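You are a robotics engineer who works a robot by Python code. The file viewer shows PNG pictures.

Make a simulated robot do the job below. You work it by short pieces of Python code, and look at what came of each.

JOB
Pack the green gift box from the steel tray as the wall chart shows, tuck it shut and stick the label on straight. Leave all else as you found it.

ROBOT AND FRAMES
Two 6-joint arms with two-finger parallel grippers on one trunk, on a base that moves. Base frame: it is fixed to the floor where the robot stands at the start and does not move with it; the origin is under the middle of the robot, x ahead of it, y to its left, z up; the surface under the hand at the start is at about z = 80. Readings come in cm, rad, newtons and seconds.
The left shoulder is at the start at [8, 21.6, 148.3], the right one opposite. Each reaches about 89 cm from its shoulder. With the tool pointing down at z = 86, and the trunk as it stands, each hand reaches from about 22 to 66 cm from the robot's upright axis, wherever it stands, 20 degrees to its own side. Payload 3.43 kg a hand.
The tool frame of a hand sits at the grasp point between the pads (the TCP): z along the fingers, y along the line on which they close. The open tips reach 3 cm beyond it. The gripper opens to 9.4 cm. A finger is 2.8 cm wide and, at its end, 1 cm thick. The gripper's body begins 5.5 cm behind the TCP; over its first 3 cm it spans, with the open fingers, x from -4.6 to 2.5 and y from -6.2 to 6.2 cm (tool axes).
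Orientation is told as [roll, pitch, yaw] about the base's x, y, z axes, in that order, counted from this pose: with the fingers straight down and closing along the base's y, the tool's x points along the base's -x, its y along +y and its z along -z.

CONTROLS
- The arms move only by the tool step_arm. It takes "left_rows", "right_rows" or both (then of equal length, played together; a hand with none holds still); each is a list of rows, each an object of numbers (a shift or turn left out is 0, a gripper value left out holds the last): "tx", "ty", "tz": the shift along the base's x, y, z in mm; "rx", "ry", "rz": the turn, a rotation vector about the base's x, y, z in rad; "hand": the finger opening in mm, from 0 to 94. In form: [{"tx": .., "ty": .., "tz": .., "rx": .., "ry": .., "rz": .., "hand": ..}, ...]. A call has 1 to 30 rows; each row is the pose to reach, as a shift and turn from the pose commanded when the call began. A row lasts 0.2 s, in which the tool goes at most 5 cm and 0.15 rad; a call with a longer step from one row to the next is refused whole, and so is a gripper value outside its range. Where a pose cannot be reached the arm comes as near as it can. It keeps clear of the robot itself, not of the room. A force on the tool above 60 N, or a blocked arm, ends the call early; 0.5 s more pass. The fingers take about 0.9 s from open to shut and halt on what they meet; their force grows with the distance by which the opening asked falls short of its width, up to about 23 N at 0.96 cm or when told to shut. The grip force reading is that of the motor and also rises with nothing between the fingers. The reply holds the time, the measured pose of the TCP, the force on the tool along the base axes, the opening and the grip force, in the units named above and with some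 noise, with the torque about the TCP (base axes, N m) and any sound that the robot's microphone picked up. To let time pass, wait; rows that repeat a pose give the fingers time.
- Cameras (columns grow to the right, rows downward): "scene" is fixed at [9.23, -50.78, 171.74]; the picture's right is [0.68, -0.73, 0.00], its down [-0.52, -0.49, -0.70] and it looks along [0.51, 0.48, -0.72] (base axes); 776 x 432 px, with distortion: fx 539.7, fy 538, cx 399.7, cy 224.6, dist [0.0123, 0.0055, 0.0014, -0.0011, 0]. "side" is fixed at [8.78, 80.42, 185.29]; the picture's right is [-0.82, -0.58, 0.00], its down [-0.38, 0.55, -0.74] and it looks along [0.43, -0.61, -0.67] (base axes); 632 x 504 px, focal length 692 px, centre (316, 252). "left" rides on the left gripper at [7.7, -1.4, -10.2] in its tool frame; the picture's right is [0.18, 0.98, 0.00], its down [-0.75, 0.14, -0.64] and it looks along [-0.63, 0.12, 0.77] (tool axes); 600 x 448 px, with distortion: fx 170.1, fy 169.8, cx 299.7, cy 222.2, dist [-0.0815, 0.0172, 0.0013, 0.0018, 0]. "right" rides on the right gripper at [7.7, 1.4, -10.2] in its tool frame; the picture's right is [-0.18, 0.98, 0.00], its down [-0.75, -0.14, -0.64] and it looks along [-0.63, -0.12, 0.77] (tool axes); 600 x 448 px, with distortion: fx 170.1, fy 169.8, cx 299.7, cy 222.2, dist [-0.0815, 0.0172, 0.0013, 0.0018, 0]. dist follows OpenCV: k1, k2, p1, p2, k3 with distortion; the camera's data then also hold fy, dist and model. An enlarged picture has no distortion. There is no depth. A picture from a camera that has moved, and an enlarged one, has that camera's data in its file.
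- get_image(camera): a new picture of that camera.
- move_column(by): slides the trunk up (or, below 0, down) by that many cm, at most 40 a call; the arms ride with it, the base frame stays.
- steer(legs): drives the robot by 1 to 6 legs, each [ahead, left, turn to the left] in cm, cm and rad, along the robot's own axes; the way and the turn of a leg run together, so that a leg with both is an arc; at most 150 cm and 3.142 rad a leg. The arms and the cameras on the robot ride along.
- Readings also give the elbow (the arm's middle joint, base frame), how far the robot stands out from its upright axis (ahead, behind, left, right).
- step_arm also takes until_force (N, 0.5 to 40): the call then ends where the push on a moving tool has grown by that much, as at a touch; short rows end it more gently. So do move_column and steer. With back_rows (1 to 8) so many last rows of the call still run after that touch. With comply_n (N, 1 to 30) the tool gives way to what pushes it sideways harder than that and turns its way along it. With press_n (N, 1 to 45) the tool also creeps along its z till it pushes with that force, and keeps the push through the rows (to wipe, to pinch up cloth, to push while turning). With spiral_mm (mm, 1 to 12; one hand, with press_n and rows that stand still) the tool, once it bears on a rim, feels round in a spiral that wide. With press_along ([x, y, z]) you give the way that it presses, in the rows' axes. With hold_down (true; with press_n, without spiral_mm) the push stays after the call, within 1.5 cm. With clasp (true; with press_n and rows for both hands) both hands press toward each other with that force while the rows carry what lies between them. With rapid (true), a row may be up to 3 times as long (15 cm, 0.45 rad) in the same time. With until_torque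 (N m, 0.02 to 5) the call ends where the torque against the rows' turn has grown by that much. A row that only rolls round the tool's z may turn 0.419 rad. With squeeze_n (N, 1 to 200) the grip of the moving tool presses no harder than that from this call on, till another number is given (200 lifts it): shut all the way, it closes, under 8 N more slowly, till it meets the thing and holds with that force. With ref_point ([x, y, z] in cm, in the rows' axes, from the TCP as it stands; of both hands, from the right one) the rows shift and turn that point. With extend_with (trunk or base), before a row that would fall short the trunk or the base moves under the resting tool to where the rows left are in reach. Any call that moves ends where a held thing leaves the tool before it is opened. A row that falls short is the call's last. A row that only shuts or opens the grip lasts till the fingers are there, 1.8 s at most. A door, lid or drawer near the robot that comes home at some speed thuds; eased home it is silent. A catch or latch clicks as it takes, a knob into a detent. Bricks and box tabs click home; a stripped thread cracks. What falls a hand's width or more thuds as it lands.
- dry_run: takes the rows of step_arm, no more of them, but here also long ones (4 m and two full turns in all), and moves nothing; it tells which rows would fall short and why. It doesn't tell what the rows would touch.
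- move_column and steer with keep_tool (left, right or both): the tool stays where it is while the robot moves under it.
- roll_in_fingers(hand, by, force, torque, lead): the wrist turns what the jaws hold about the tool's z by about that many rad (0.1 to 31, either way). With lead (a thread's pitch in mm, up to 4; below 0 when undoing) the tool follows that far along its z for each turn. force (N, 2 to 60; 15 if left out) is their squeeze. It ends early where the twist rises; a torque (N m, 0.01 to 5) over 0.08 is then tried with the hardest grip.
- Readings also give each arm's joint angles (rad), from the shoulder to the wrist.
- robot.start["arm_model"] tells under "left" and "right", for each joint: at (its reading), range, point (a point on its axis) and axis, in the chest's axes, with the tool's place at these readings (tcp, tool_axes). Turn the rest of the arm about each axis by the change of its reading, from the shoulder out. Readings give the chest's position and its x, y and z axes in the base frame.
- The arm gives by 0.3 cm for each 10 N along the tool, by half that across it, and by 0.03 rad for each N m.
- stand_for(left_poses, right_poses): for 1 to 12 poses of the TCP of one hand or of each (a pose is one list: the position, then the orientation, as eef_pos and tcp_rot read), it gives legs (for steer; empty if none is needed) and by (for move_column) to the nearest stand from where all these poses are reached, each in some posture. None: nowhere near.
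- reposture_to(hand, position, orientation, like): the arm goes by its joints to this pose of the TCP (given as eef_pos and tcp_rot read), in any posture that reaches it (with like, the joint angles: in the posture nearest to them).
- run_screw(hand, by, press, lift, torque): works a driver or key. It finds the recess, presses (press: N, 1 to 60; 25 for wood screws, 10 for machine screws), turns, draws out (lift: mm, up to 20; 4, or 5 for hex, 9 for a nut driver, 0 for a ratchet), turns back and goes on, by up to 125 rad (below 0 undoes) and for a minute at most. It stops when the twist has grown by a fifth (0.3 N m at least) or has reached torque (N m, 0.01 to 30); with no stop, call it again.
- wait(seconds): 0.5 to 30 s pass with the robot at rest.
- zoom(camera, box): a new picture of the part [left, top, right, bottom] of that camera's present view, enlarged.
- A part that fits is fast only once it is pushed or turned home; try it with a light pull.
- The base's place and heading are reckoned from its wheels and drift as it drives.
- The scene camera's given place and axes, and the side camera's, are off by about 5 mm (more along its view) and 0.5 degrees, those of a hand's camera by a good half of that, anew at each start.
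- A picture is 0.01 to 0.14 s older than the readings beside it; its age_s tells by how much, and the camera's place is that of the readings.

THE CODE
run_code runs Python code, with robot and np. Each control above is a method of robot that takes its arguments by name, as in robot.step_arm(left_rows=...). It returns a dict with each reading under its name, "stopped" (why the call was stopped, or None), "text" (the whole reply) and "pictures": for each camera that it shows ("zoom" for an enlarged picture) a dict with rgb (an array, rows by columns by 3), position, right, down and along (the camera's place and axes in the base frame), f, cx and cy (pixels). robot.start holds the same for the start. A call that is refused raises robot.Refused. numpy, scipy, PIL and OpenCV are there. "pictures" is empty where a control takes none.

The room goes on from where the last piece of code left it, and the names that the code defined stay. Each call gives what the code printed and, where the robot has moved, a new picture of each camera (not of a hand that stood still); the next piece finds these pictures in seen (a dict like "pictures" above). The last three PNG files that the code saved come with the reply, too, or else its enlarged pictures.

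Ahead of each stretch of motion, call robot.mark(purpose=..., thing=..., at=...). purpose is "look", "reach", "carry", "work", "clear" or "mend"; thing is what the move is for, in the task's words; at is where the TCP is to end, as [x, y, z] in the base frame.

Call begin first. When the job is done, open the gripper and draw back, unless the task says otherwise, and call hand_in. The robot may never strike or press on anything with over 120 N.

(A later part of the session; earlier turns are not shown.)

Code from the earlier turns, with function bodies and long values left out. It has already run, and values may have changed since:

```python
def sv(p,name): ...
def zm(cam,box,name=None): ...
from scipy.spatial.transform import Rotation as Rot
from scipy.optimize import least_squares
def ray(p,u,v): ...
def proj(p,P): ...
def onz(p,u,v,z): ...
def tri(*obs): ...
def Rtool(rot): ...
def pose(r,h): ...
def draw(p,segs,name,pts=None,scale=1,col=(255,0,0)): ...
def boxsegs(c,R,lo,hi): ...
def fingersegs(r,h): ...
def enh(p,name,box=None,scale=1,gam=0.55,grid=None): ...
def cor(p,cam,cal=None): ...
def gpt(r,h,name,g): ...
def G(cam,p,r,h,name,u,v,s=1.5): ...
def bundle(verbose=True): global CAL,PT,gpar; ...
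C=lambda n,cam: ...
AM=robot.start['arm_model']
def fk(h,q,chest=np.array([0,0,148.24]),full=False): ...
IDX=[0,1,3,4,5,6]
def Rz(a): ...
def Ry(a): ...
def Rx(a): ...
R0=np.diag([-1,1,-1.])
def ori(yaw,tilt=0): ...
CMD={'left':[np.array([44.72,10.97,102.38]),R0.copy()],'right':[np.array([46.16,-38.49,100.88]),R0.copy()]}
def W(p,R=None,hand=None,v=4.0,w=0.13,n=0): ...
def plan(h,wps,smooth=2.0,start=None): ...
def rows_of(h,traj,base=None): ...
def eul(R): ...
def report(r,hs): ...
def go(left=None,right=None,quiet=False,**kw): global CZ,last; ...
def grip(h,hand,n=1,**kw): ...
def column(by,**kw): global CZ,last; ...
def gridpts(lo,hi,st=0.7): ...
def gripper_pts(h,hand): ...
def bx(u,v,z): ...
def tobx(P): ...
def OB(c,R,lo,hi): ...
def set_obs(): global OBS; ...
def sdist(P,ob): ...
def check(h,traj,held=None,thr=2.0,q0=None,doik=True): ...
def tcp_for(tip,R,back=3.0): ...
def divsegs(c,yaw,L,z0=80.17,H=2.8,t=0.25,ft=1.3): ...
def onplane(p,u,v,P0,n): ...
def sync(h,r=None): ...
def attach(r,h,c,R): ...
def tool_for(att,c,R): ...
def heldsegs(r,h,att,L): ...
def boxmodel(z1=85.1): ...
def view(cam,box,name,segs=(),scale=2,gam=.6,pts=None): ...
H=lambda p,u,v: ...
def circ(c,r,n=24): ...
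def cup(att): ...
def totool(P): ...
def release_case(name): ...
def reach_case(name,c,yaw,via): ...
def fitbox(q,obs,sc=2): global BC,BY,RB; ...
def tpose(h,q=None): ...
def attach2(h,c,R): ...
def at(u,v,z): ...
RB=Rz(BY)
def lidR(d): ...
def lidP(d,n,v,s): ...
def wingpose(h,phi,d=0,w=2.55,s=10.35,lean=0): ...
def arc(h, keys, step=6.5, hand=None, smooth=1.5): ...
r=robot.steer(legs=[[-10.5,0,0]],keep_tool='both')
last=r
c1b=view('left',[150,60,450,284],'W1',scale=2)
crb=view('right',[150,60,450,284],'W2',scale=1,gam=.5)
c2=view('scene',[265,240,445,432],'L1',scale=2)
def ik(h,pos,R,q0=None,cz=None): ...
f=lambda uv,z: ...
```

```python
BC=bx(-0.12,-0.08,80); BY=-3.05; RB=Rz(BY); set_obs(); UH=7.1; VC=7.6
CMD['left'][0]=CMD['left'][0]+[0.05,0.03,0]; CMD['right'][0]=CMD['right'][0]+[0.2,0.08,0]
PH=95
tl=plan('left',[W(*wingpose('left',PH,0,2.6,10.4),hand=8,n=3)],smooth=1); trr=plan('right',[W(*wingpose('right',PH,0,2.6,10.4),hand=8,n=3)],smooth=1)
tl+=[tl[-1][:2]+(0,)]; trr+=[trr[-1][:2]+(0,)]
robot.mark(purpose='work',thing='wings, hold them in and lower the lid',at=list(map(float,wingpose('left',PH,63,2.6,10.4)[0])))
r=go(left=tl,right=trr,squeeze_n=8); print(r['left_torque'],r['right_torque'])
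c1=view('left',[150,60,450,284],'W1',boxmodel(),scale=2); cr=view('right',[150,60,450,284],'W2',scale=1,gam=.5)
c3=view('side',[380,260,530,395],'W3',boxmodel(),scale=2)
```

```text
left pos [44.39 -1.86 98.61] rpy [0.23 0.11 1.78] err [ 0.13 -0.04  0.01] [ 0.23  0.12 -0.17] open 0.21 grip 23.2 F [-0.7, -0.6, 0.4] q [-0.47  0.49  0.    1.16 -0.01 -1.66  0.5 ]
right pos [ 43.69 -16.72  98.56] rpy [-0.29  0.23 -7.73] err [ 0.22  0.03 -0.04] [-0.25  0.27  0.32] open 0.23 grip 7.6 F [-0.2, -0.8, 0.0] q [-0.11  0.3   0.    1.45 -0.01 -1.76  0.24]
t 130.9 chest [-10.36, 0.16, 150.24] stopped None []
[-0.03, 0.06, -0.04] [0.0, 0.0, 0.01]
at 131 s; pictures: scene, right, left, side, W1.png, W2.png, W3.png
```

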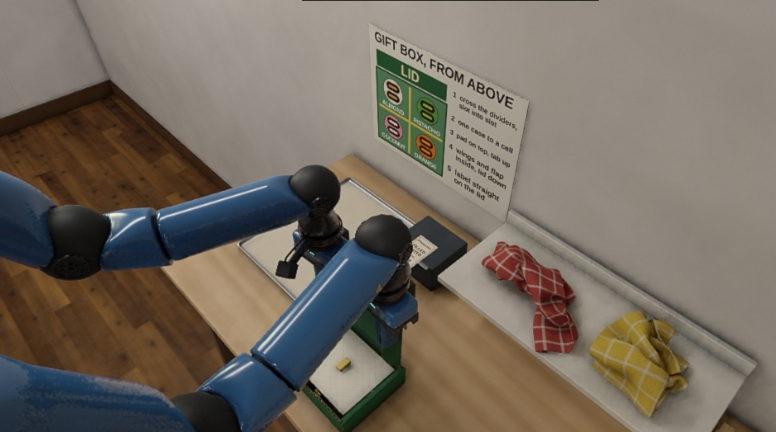

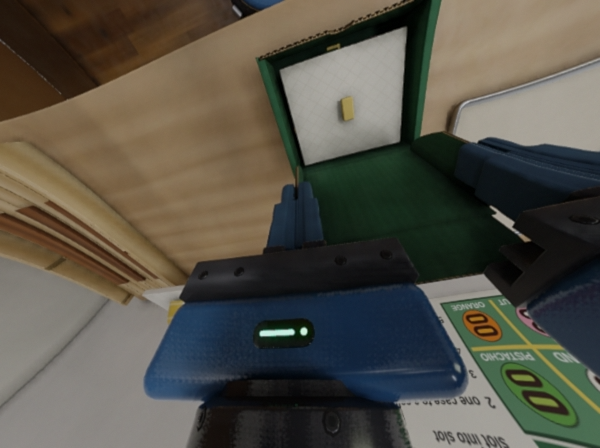

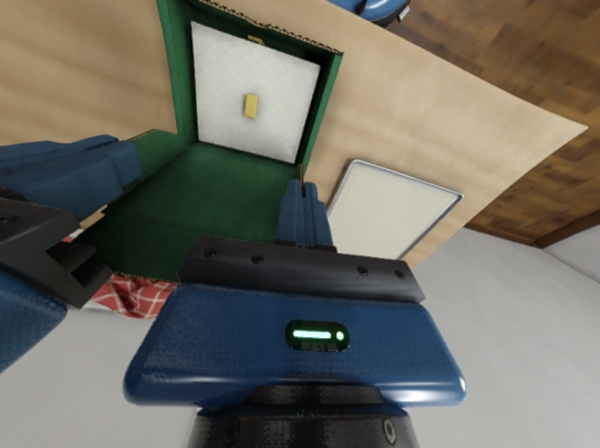

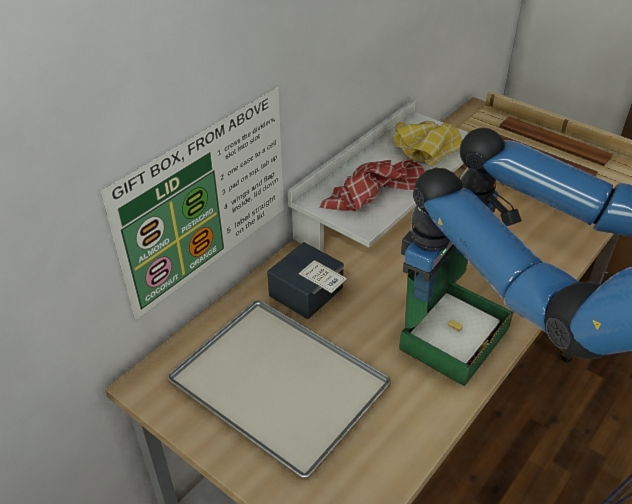

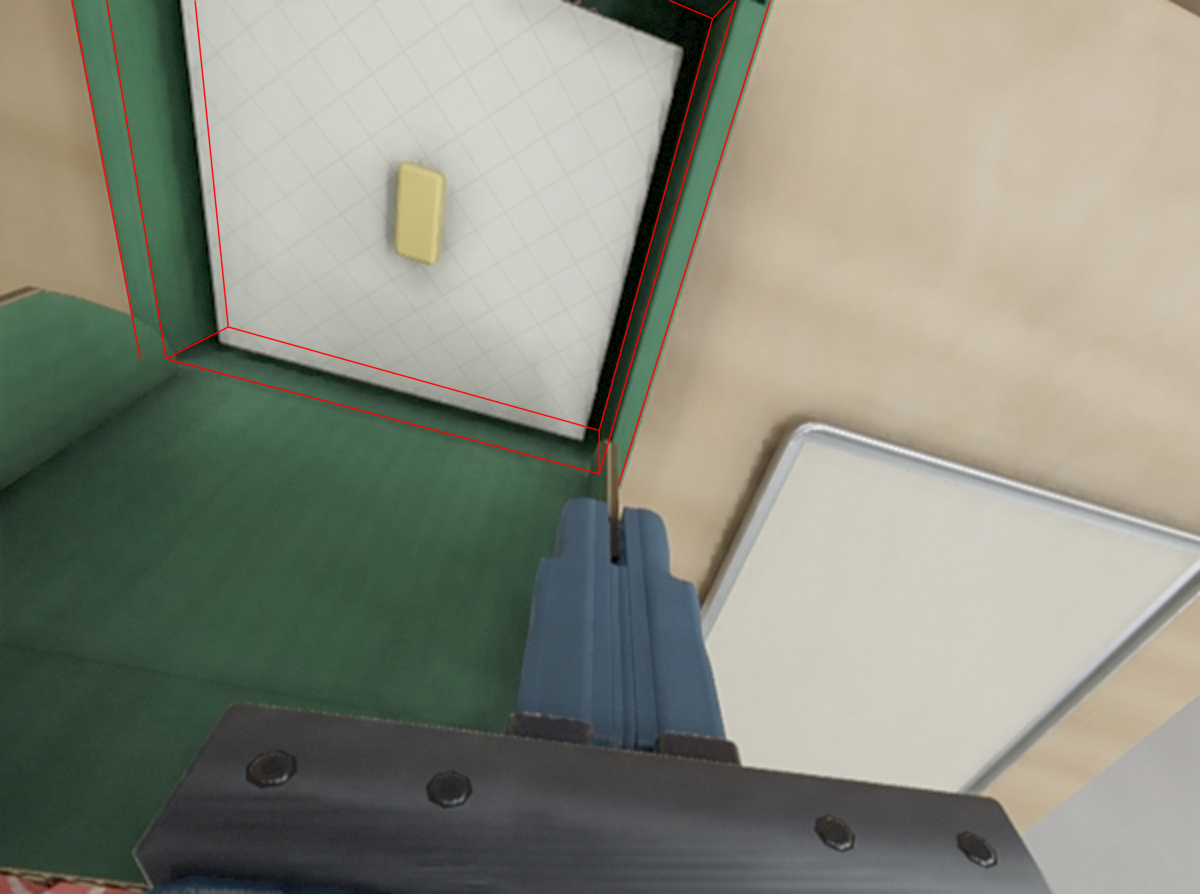

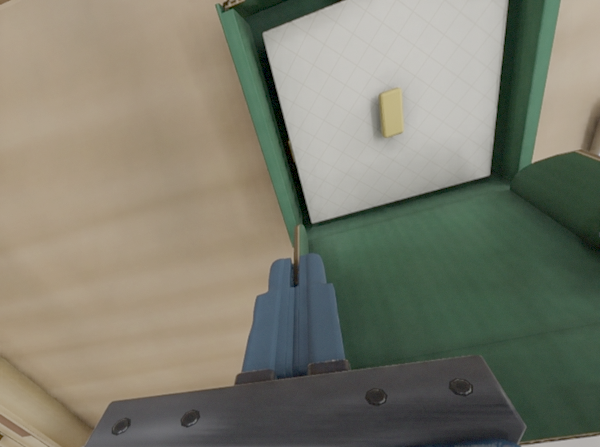

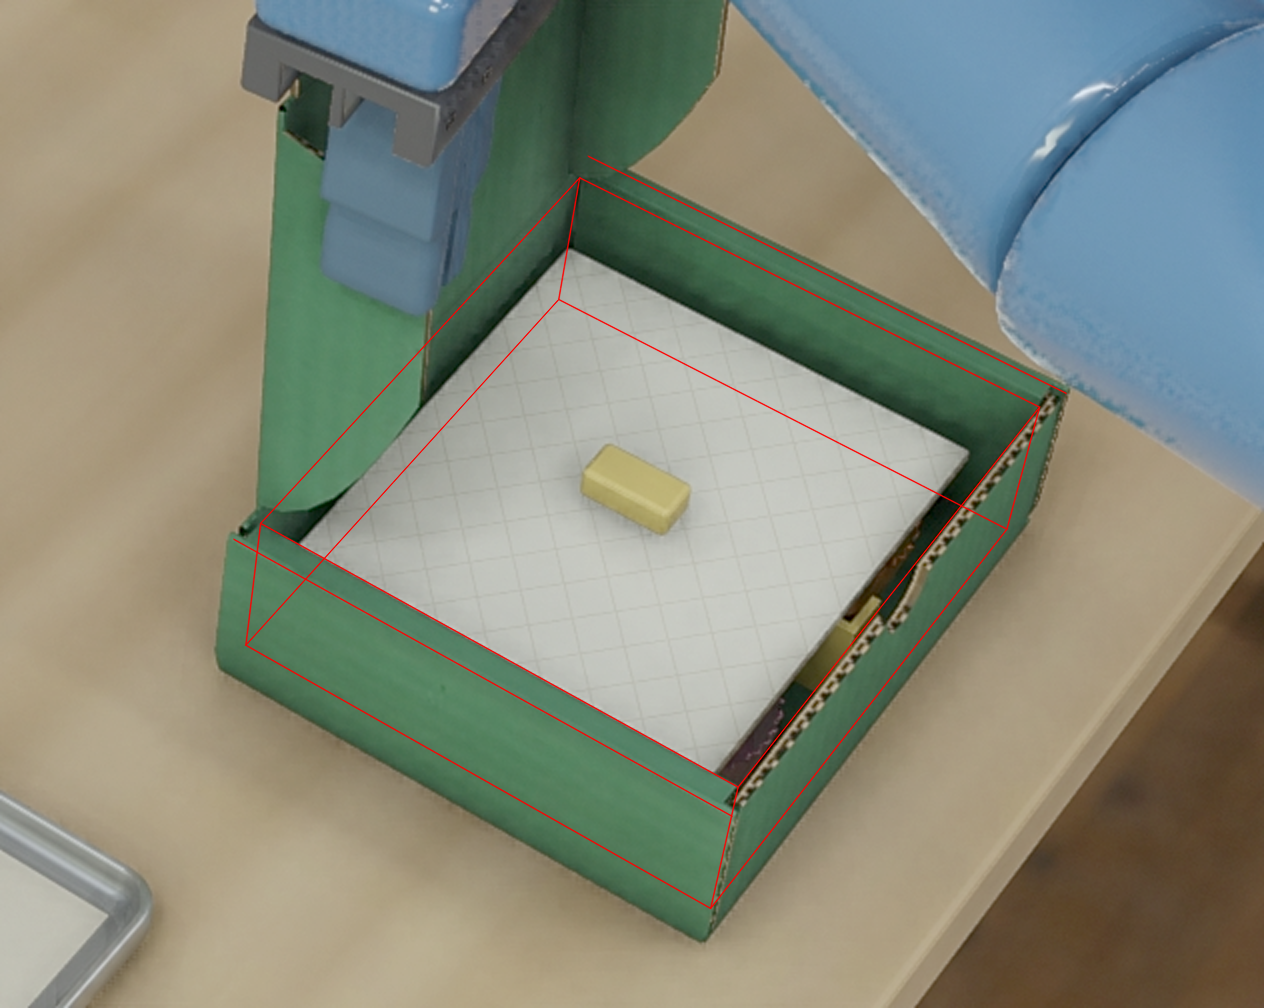

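```python
ZH=85.3; SP=10.3
K=[(PH,0,2.6,SP),(PH,46,2.6,SP)]
tl,trr=arc('left',K,step=4.5),arc('right',K,step=4.5)
d=robot.dry_run(left_rows=rows_of('left',tl),right_rows=rows_of('right',trr)); print(d['text'],len(tl))
r=go(left=tl,right=trr); print(r['left_torque'],r['right_torque'])
c1=view('left',[150,60,450,284],'W1',boxmodel(),scale=2); cr=view('right',[150,60,450,284],'W2',scale=2,gam=.5)
c3=view('side',[380,260,530,395],'W3',boxmodel(),scale=2)
```

```text
every row is in reach 12
left pos [35.51 -1.37 92.75] rpy [ -4.53 -45.84   3.38] err [-0.02 -0.01  0.15] [ 0.44 -0.03 -0.3 ] open 0.23 grip 7.5 F [0.7, -0.3, 1.4] q [-0.76 -0.08  0.    1.54 -0.63 -0.91  1.04]
right pos [ 34.78 -16.2   92.58] rpy [  4.53 -46.01  -9.45] err [ 0.04  0.08 -0.02] [-0.47 -0.16  0.32] open 0.23 grip 7.6 F [0.1, 0.3, 1.3] q [-0.27 -0.32  0.    1.75 -0.37 -0.69  0.59]
t 133.8 chest [-10.39, 0.15, 150.24] stopped None []
[0.08, -0.19, -0.04] [-0.08, -0.03, 0.05]
at 134 s; pictures: scene, right, left, side, W1.png, W2.png, W3.png
```

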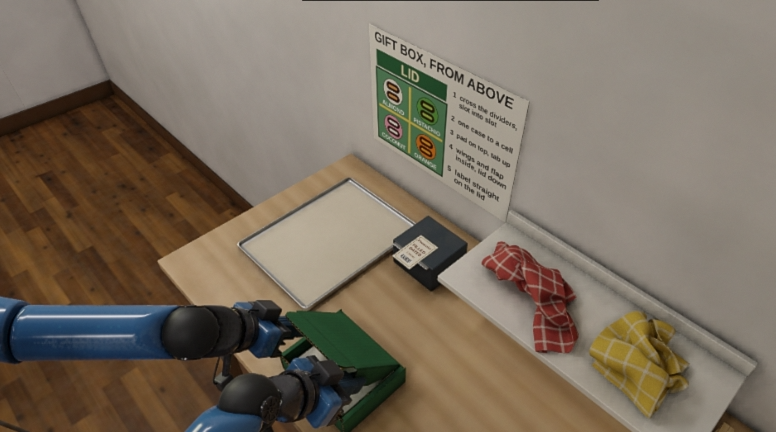

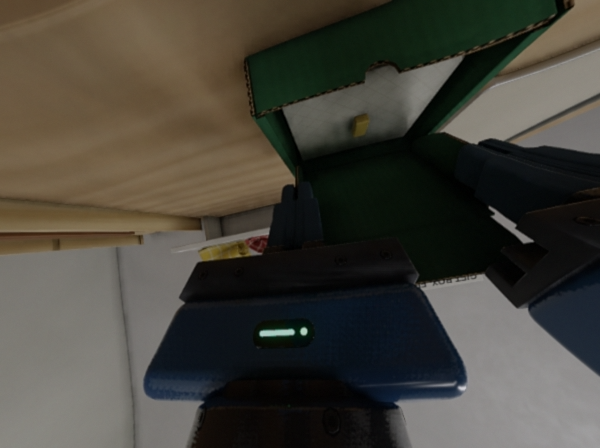

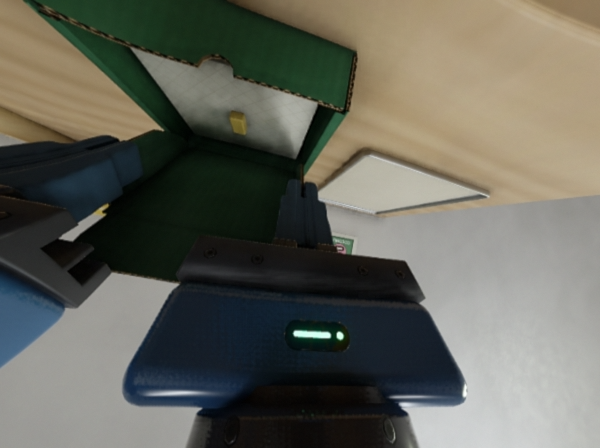

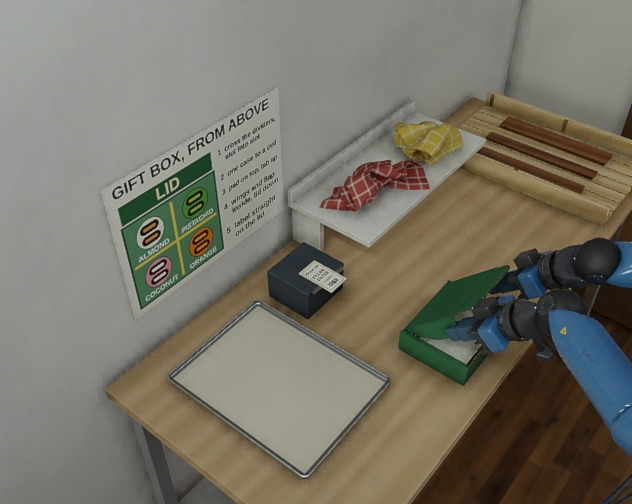

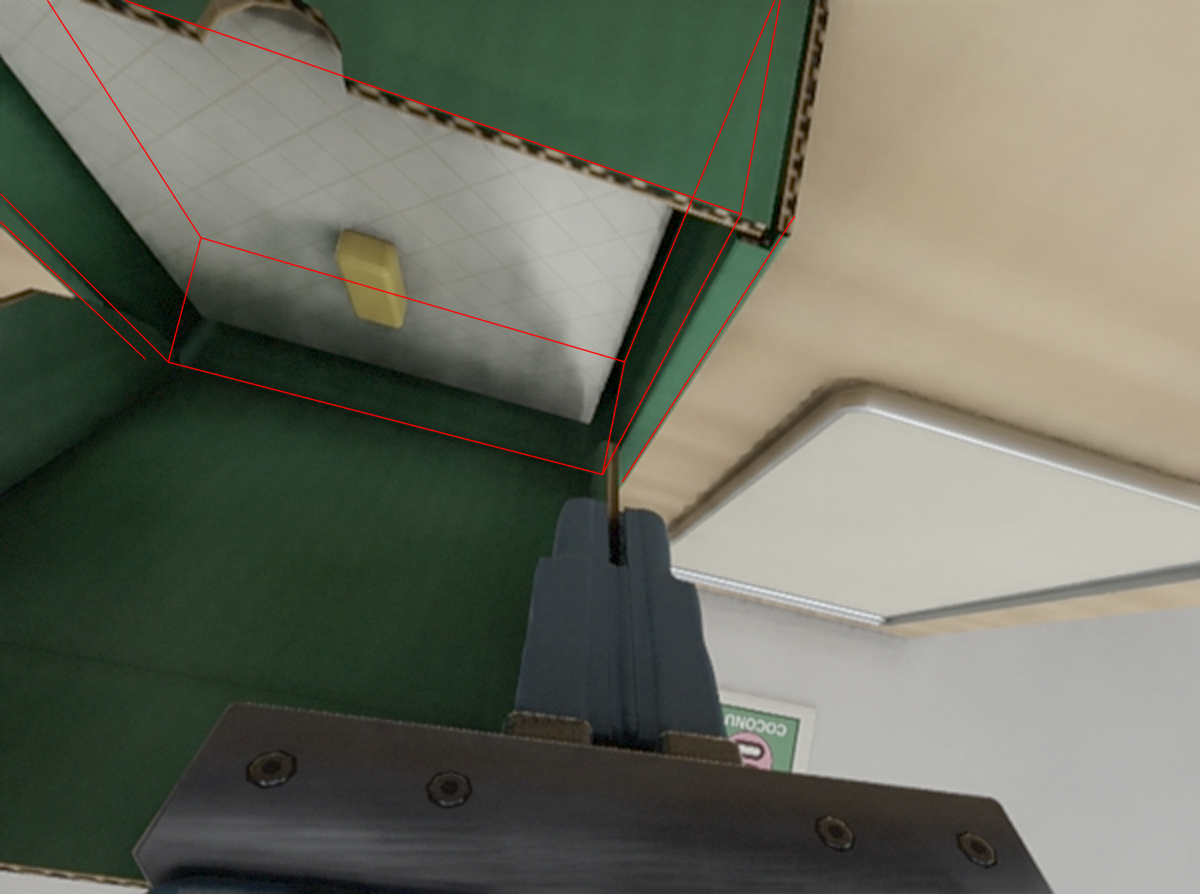

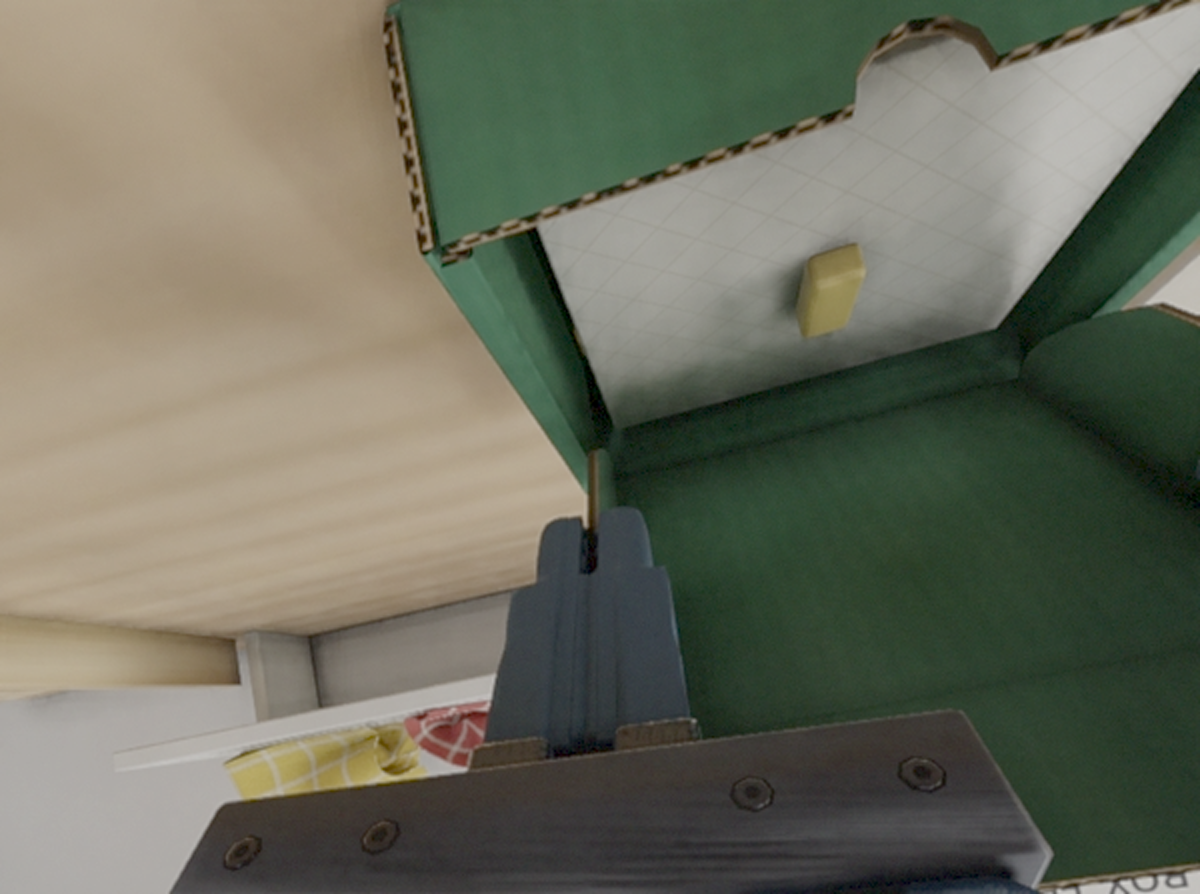

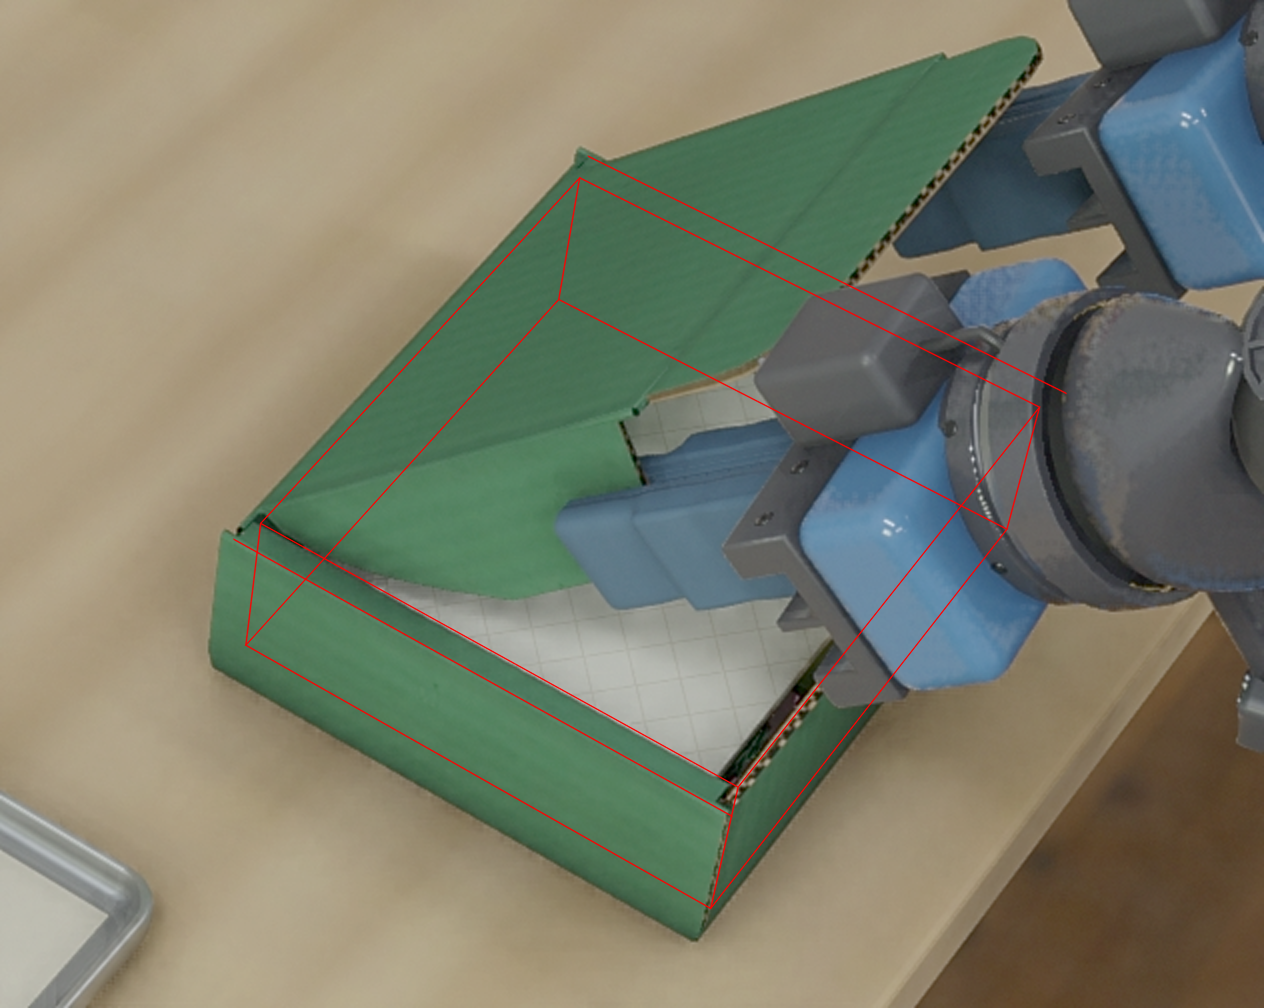

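```python
K=[(PH,46,2.6,SP),(PH,64,2.6,SP)]
tl,trr=arc('left',K,step=2.5,smooth=1),arc('right',K,step=2.5,smooth=1)
r=go(left=tl,right=trr,until_force=8); print(r['left_torque'],r['right_torque'])
c1=view('left',[100,40,450,284],'W1',scale=1,gam=.45)
c2=view('scene',[265,290,435,432],'C9',boxmodel(),scale=2)
c3=view('side',[380,260,530,395],'W3',boxmodel(),scale=2)
```

```text
left pos [33.98 -1.38 88.71] rpy [ -9.11 -63.48   7.28] err [ 0.14 -0.11  0.01] [ 0.44  0.13 -0.05] open 0.23 grip 7.6 F [1.4, -2.3, 1.3] q [-0.89 -0.08  0.    1.24 -1.33 -0.76  1.78]
right pos [ 33.12 -16.26  88.76] rpy [  9.34 -63.43 -13.29] err [ 0.07 -0.07  0.06] [-0.31  0.21  0.33] open 0.23 grip 7.5 F [-0.1, 3.0, 1.8] q [-0.35 -0.35  0.    1.47 -1.45 -0.36  1.71]
t 136.8 chest [-10.4, 0.2, 150.24] stopped None []
[0.09, -0.12, -0.03] [-0.15, -0.06, 0.11]
at 137 s; pictures: scene, right, left, side, W1.png, C9.png, W3.png
```

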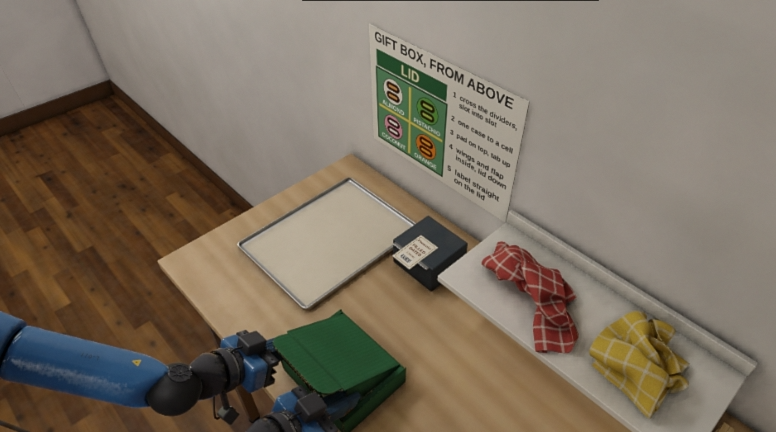

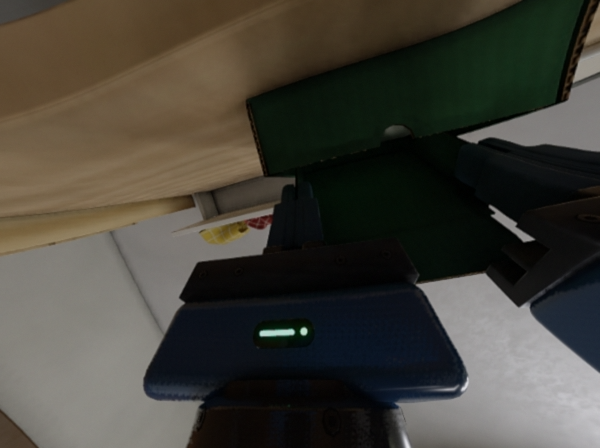

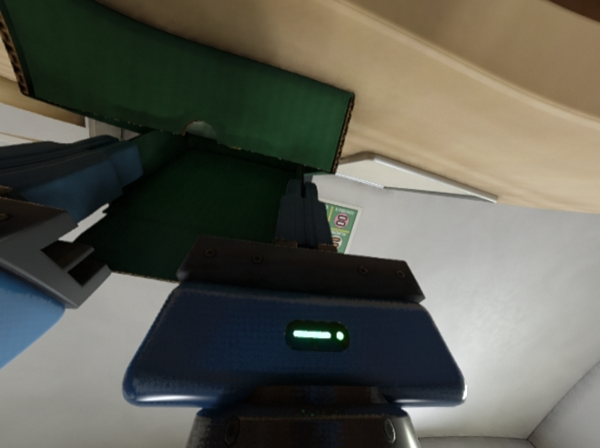

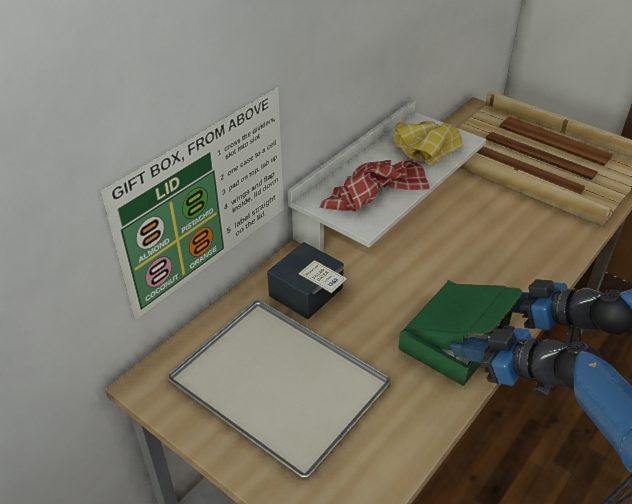

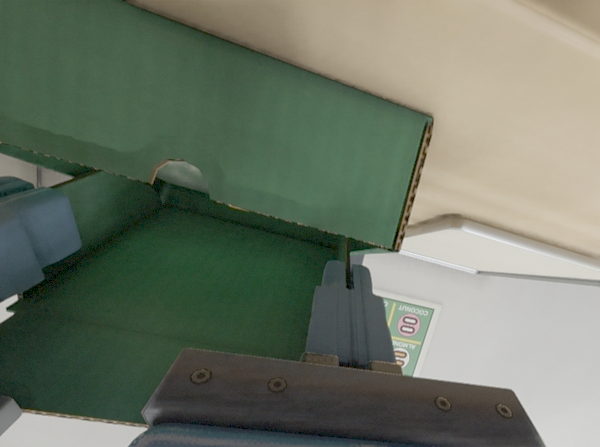

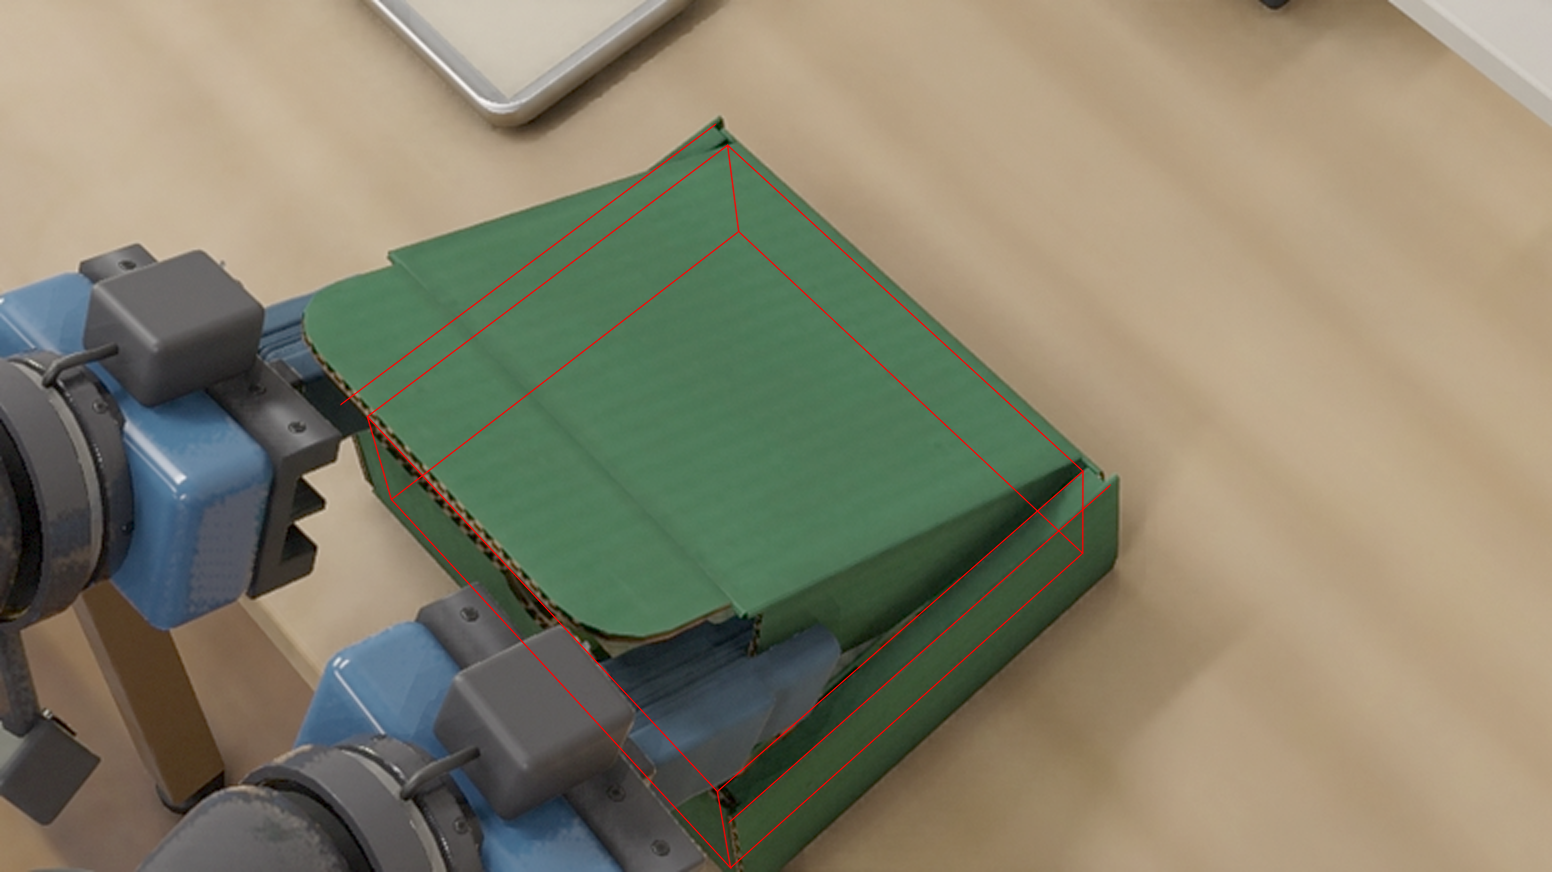

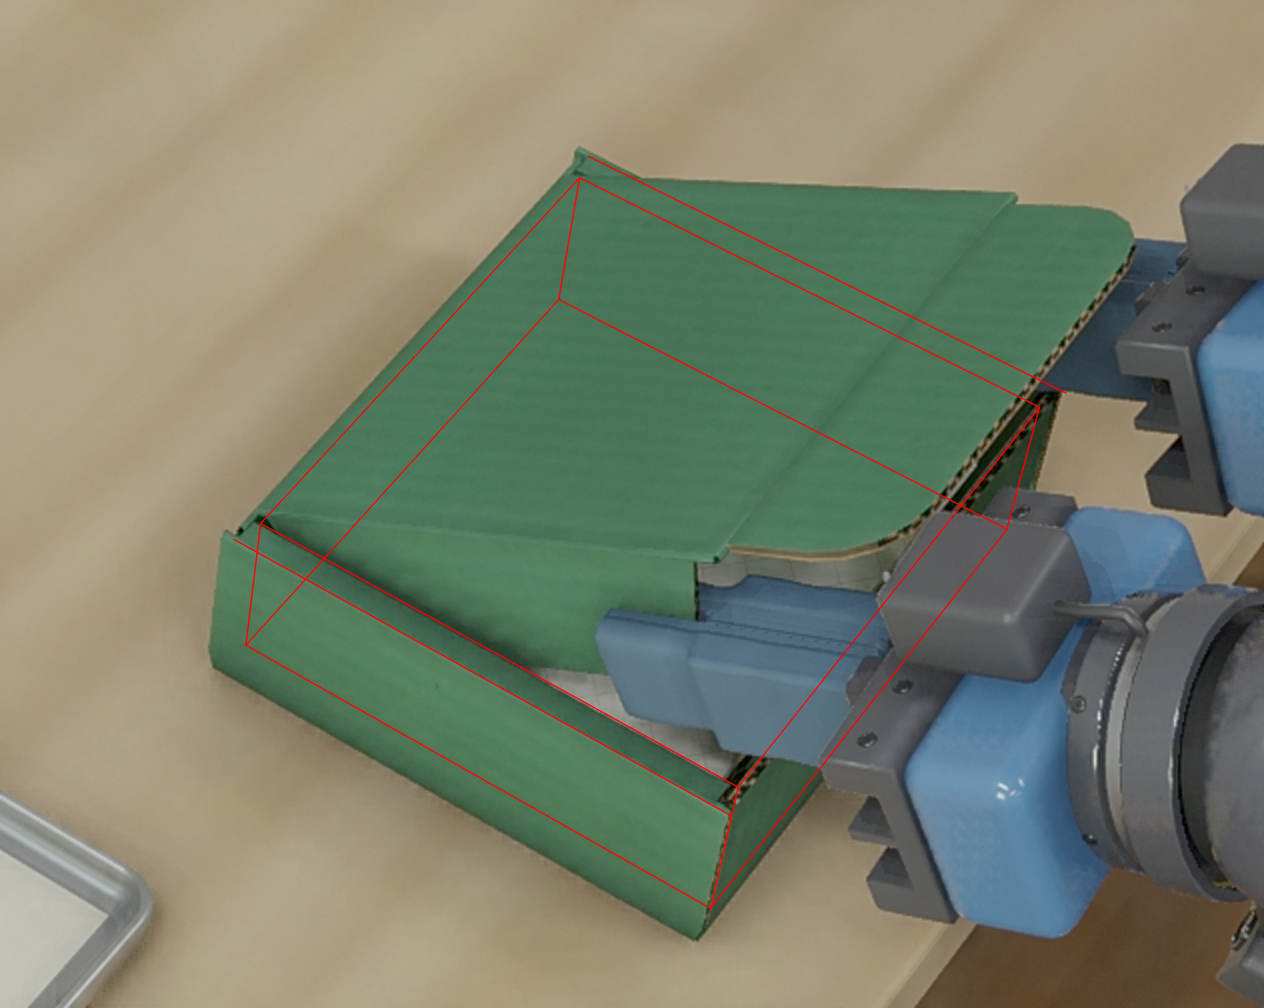

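```python
def lidfit(c2,c3,L,Rr):
    a,e=tri(H(c2,*L[0]),H(c3,*L[1])); b,e2=tri(H(c2,*Rr[0]),H(c3,*Rr[1])); return tobx(a),tobx(b),e[0],e2[0]
print('back corners',lidfit(c2,c3,[(719,117),(223,531)],[(1119,478),(578,148)]))
print('lid corners',lidfit(c2,c3,[(388,254),(714,557)],[(746,613),(1016,194)]))
print('FL top',tobx(onz(*H(c3,729,811),85.1)),'FL bottom',tobx(onz(*H(c3,697,941),80.0)),'BL bottom',tobx(onz(*H(c3,212,666),80.0)),'BR bottom',tobx(onz(*H(c2,1117,568),80.0)))
```

```text
back corners (array([ 7.45,  8.93, 85.22]), array([ 7.53, -8.93, 85.15]), np.float64(0.04315701098898092), np.float64(0.007950388534245274))
lid corners (array([-5.02,  7.74, 91.98]), array([-4.97, -7.7 , 92.04]), np.float64(0.040475471384411855), np.float64(0.027416826981110493))
FL top [-7.07  8.79 85.1 ] FL bottom [-7.04  8.88 80.  ] BL bottom [ 7.36  8.92 80.  ] BR bottom [ 7.46 -8.97 80.  ]
at 137 s; pictures: none, as the robot has not moved
```

```python
BC0=BC.copy(); BC=bx(0.2,0,80)
def set_obs2(d,phi=0):
    global OBS
    set_obs(); del OBS['lid'],OBS['wings']
    c=BC*[1,1,0]; hp=bx(7.1,0,85.35); Rl=lidR(d)
    OBS['lid']=OB(hp,Rl,[-0.15,-7.8,0],[0.15,7.8,14])
    OBS['flap']=OB(hp+Rl@[0,0,13.9],lidR(d+phi),[-0.15,-7.35,0],[0.15,7.35,4.3])
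    OBS['wallB']=OB(c,RB,[6.95,-8.9,80],[7.25,8.9,85.3])
    for n,sg in(('wingL',1),('wingR',-1)): OBS[n]=OB(hp,Rl,[-4.2,sg*7.8-0.2,6],[0,sg*7.8+0.2,12.0]); OBS[n+'2']=OB(hp,Rl,[-2,sg*7.8-0.2,2],[0,sg*7.8+0.2,13.0])
set_obs2(62.7)
ex,ey=RB[:,0],RB[:,1]; es=lidR(64)[:,2]
RG=RB@Ry(-8)@Rx(15)@Rz(90)@R0
pG=tcp_for(bx(2.0,-1.5,89.55),RG); pS=tcp_for(bx(8.55,-0.5,83.5),RG)
p0,Rr0=CMD['right']
Rmid=Rot.from_rotvec(0.55*Rot.from_matrix(RG@Rr0.T).as_rotvec()).as_matrix()@Rr0
trr=plan('right',[W(p0+3.7*es,hand=20,v=1.5),W(p0+3.9*es-5.5*ey,hand=20,v=2),W(bx(-4,-14,95.5),Rmid,6),W(pG+[0,-1,2.5],RG,0),W(pG,v=1.5)],smooth=1.5,start=(p0,Rr0,20))
check('right',trr)
d=robot.dry_run(right_rows=rows_of('right',trr)); print(d['text'][:300])
print(ik('right',pS,RG,np.array([0,0.6,0,1,0,-1.5,-1.4])))
```

```text
ik short row 19 0.4 [-0.06  0.11  0.    1.56 -2.86  1.48  1.71]
  ik short row 20 0.74 [-0.08  0.14  0.    1.5  -2.86  1.47  1.68]
  ik short row 21 0.76 [-0.09  0.15  0.    1.46 -2.86  1.43  1.68]
  ik short row 22 0.76 [-0.1   0.15  0.    1.44 -2.86  1.41  1.68]
23 rows; close: {('fing', 'wallR'): (np.float64(1.12), 0), ('fing', 'wallF'): (np.float64(1.97), 0), ('fing', 'lid'): (np.float64(0.31), 22), ('fing', 'flap'): (np.float64(1.35), 0), ('fing', 'wingR'): (np.float64(0.38), 0), ('fing', 'wingR2'): (np.float64(0.58), 0), ('body', 'flap'): (np.float64(1.23), 0)} ik 0.76 maxdq 1.39 [-0.1   0.15  0.    1.44 -2.86  1.41  1.68]
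right hand would fall short: row 7, 8, 9, 10, 11, 12, 13 (row 7: the arm can't take that pose from this posture; short by 0.4 cm and 0.035 rad; another posture of the arm reaches the last pose; with extend_with the robot looks for a place from which the rows are in reach)
(array([-0.11,  0.42,  0.  ,  0.86,  0.26, -1.11, -1.52]), np.float64(2.6053754323528013e-14))
at 137 s; pictures: scene, side
```

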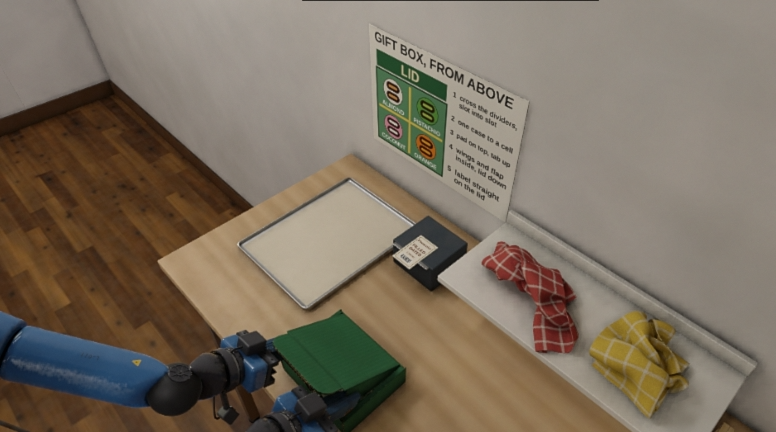

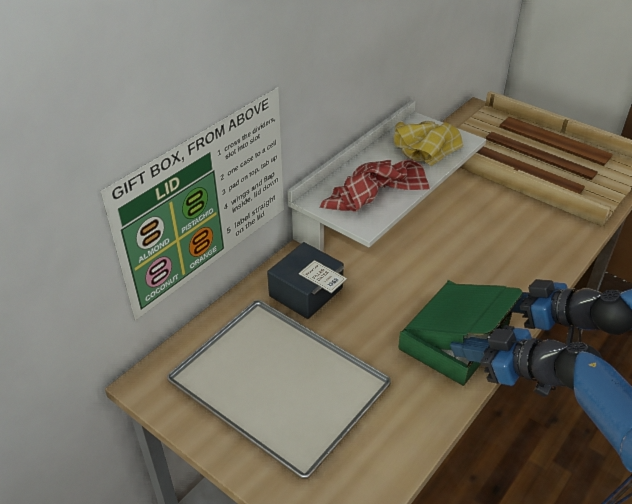

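```python
def ltool(t,roll,side=0): return RB@Ry(-t)@Rx(side)@Rz(roll)@R0
tip0=p0+3*Rr0[:,2]; ew=-lidR(64)[:,0]
def tw(tip,R,hand=None,**k): return W(tcp_for(tip,R),R,hand,**k)
trr=plan('right',[tw(tip0+2.0*es+0.2*ew,ltool(62,-5),20,v=1.5),tw(tip0+3.8*es+0.7*ew,ltool(54,-3),20,v=1.3,w=.08),tw(tip0+3.9*es+0.7*ew-4.5*ey,ltool(42,0),20,v=1.8,w=.08),
   tw(bx(-3,-13.5,92.5),ltool(22,42,6),6),W(pG+[0,-1.5,2.0],RG,0),W(pG,v=1.5)],smooth=1.5,start=(p0,Rr0,20))
check('right',trr)
d=robot.dry_run(right_rows=rows_of('right',trr)); print(d['text'][:300])
```

```text
22 rows; close: {('fing', 'wallR'): (np.float64(1.09), 0), ('fing', 'wallF'): (np.float64(1.78), 1), ('fing', 'lid'): (np.float64(0.31), 21), ('fing', 'flap'): (np.float64(1.24), 4), ('fing', 'wingR'): (np.float64(0.38), 0), ('fing', 'wingR2'): (np.float64(0.59), 1), ('body', 'flap'): (np.float64(1.23), 0)} ik 0.0 maxdq 0.34 [-0.12  0.15  0.    1.45  0.24 -1.42 -1.43]
every row is in reach
at 137 s; pictures: scene, side
```

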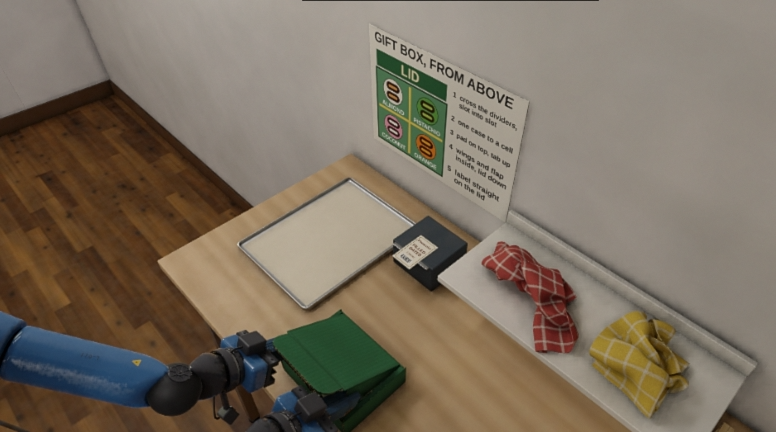

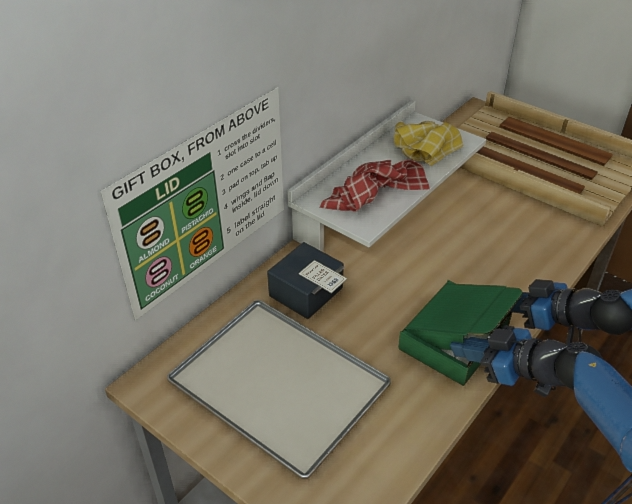

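```python
robot.mark(purpose='clear',thing='right wing',at=list(map(float,pG)))
r=grip('right',20,n=1,squeeze_n=15)
robot.mark(purpose='reach',thing='lid, to keep it from springing up',at=list(map(float,pG)))
r=go(right=trr)
c2=view('scene',[265,290,435,432],'C9',boxmodel(),scale=1)
c3=view('side',[380,260,530,395],'W3',boxmodel(),scale=2)
cr=view('right',[150,40,520,316],'W2',scale=2,gam=.5)
```

```text
right pos [ 33.12 -16.27  88.71] rpy [  9.22 -63.43 -13.69] err [ 0.07 -0.08  0.01] [-0.36  0.22 -0.17] open 1.94 grip 0.1 F [-0.3, 0.5, 0.3] q [-0.36 -0.34  0.    1.47 -1.45 -0.38  1.72]
t 137.9 chest [-10.38, 0.16, 150.24] stopped None []
right pos [ 41.41 -11.44  92.42] rpy [ -8.54 -14.67  89.32] err [ 0.27 -0.02  0.  ] [-0.19 -0.25  0.17] open 0.0 grip 4.0 F [0.8, 0.1, -0.6] q [-0.12  0.15  0.    1.44  0.23 -1.41 -1.43]
t 142.5 chest [-10.38, 0.15, 150.24] stopped None []
at 143 s; pictures: scene, right, side, C9.png, W3.png, W2.png
```

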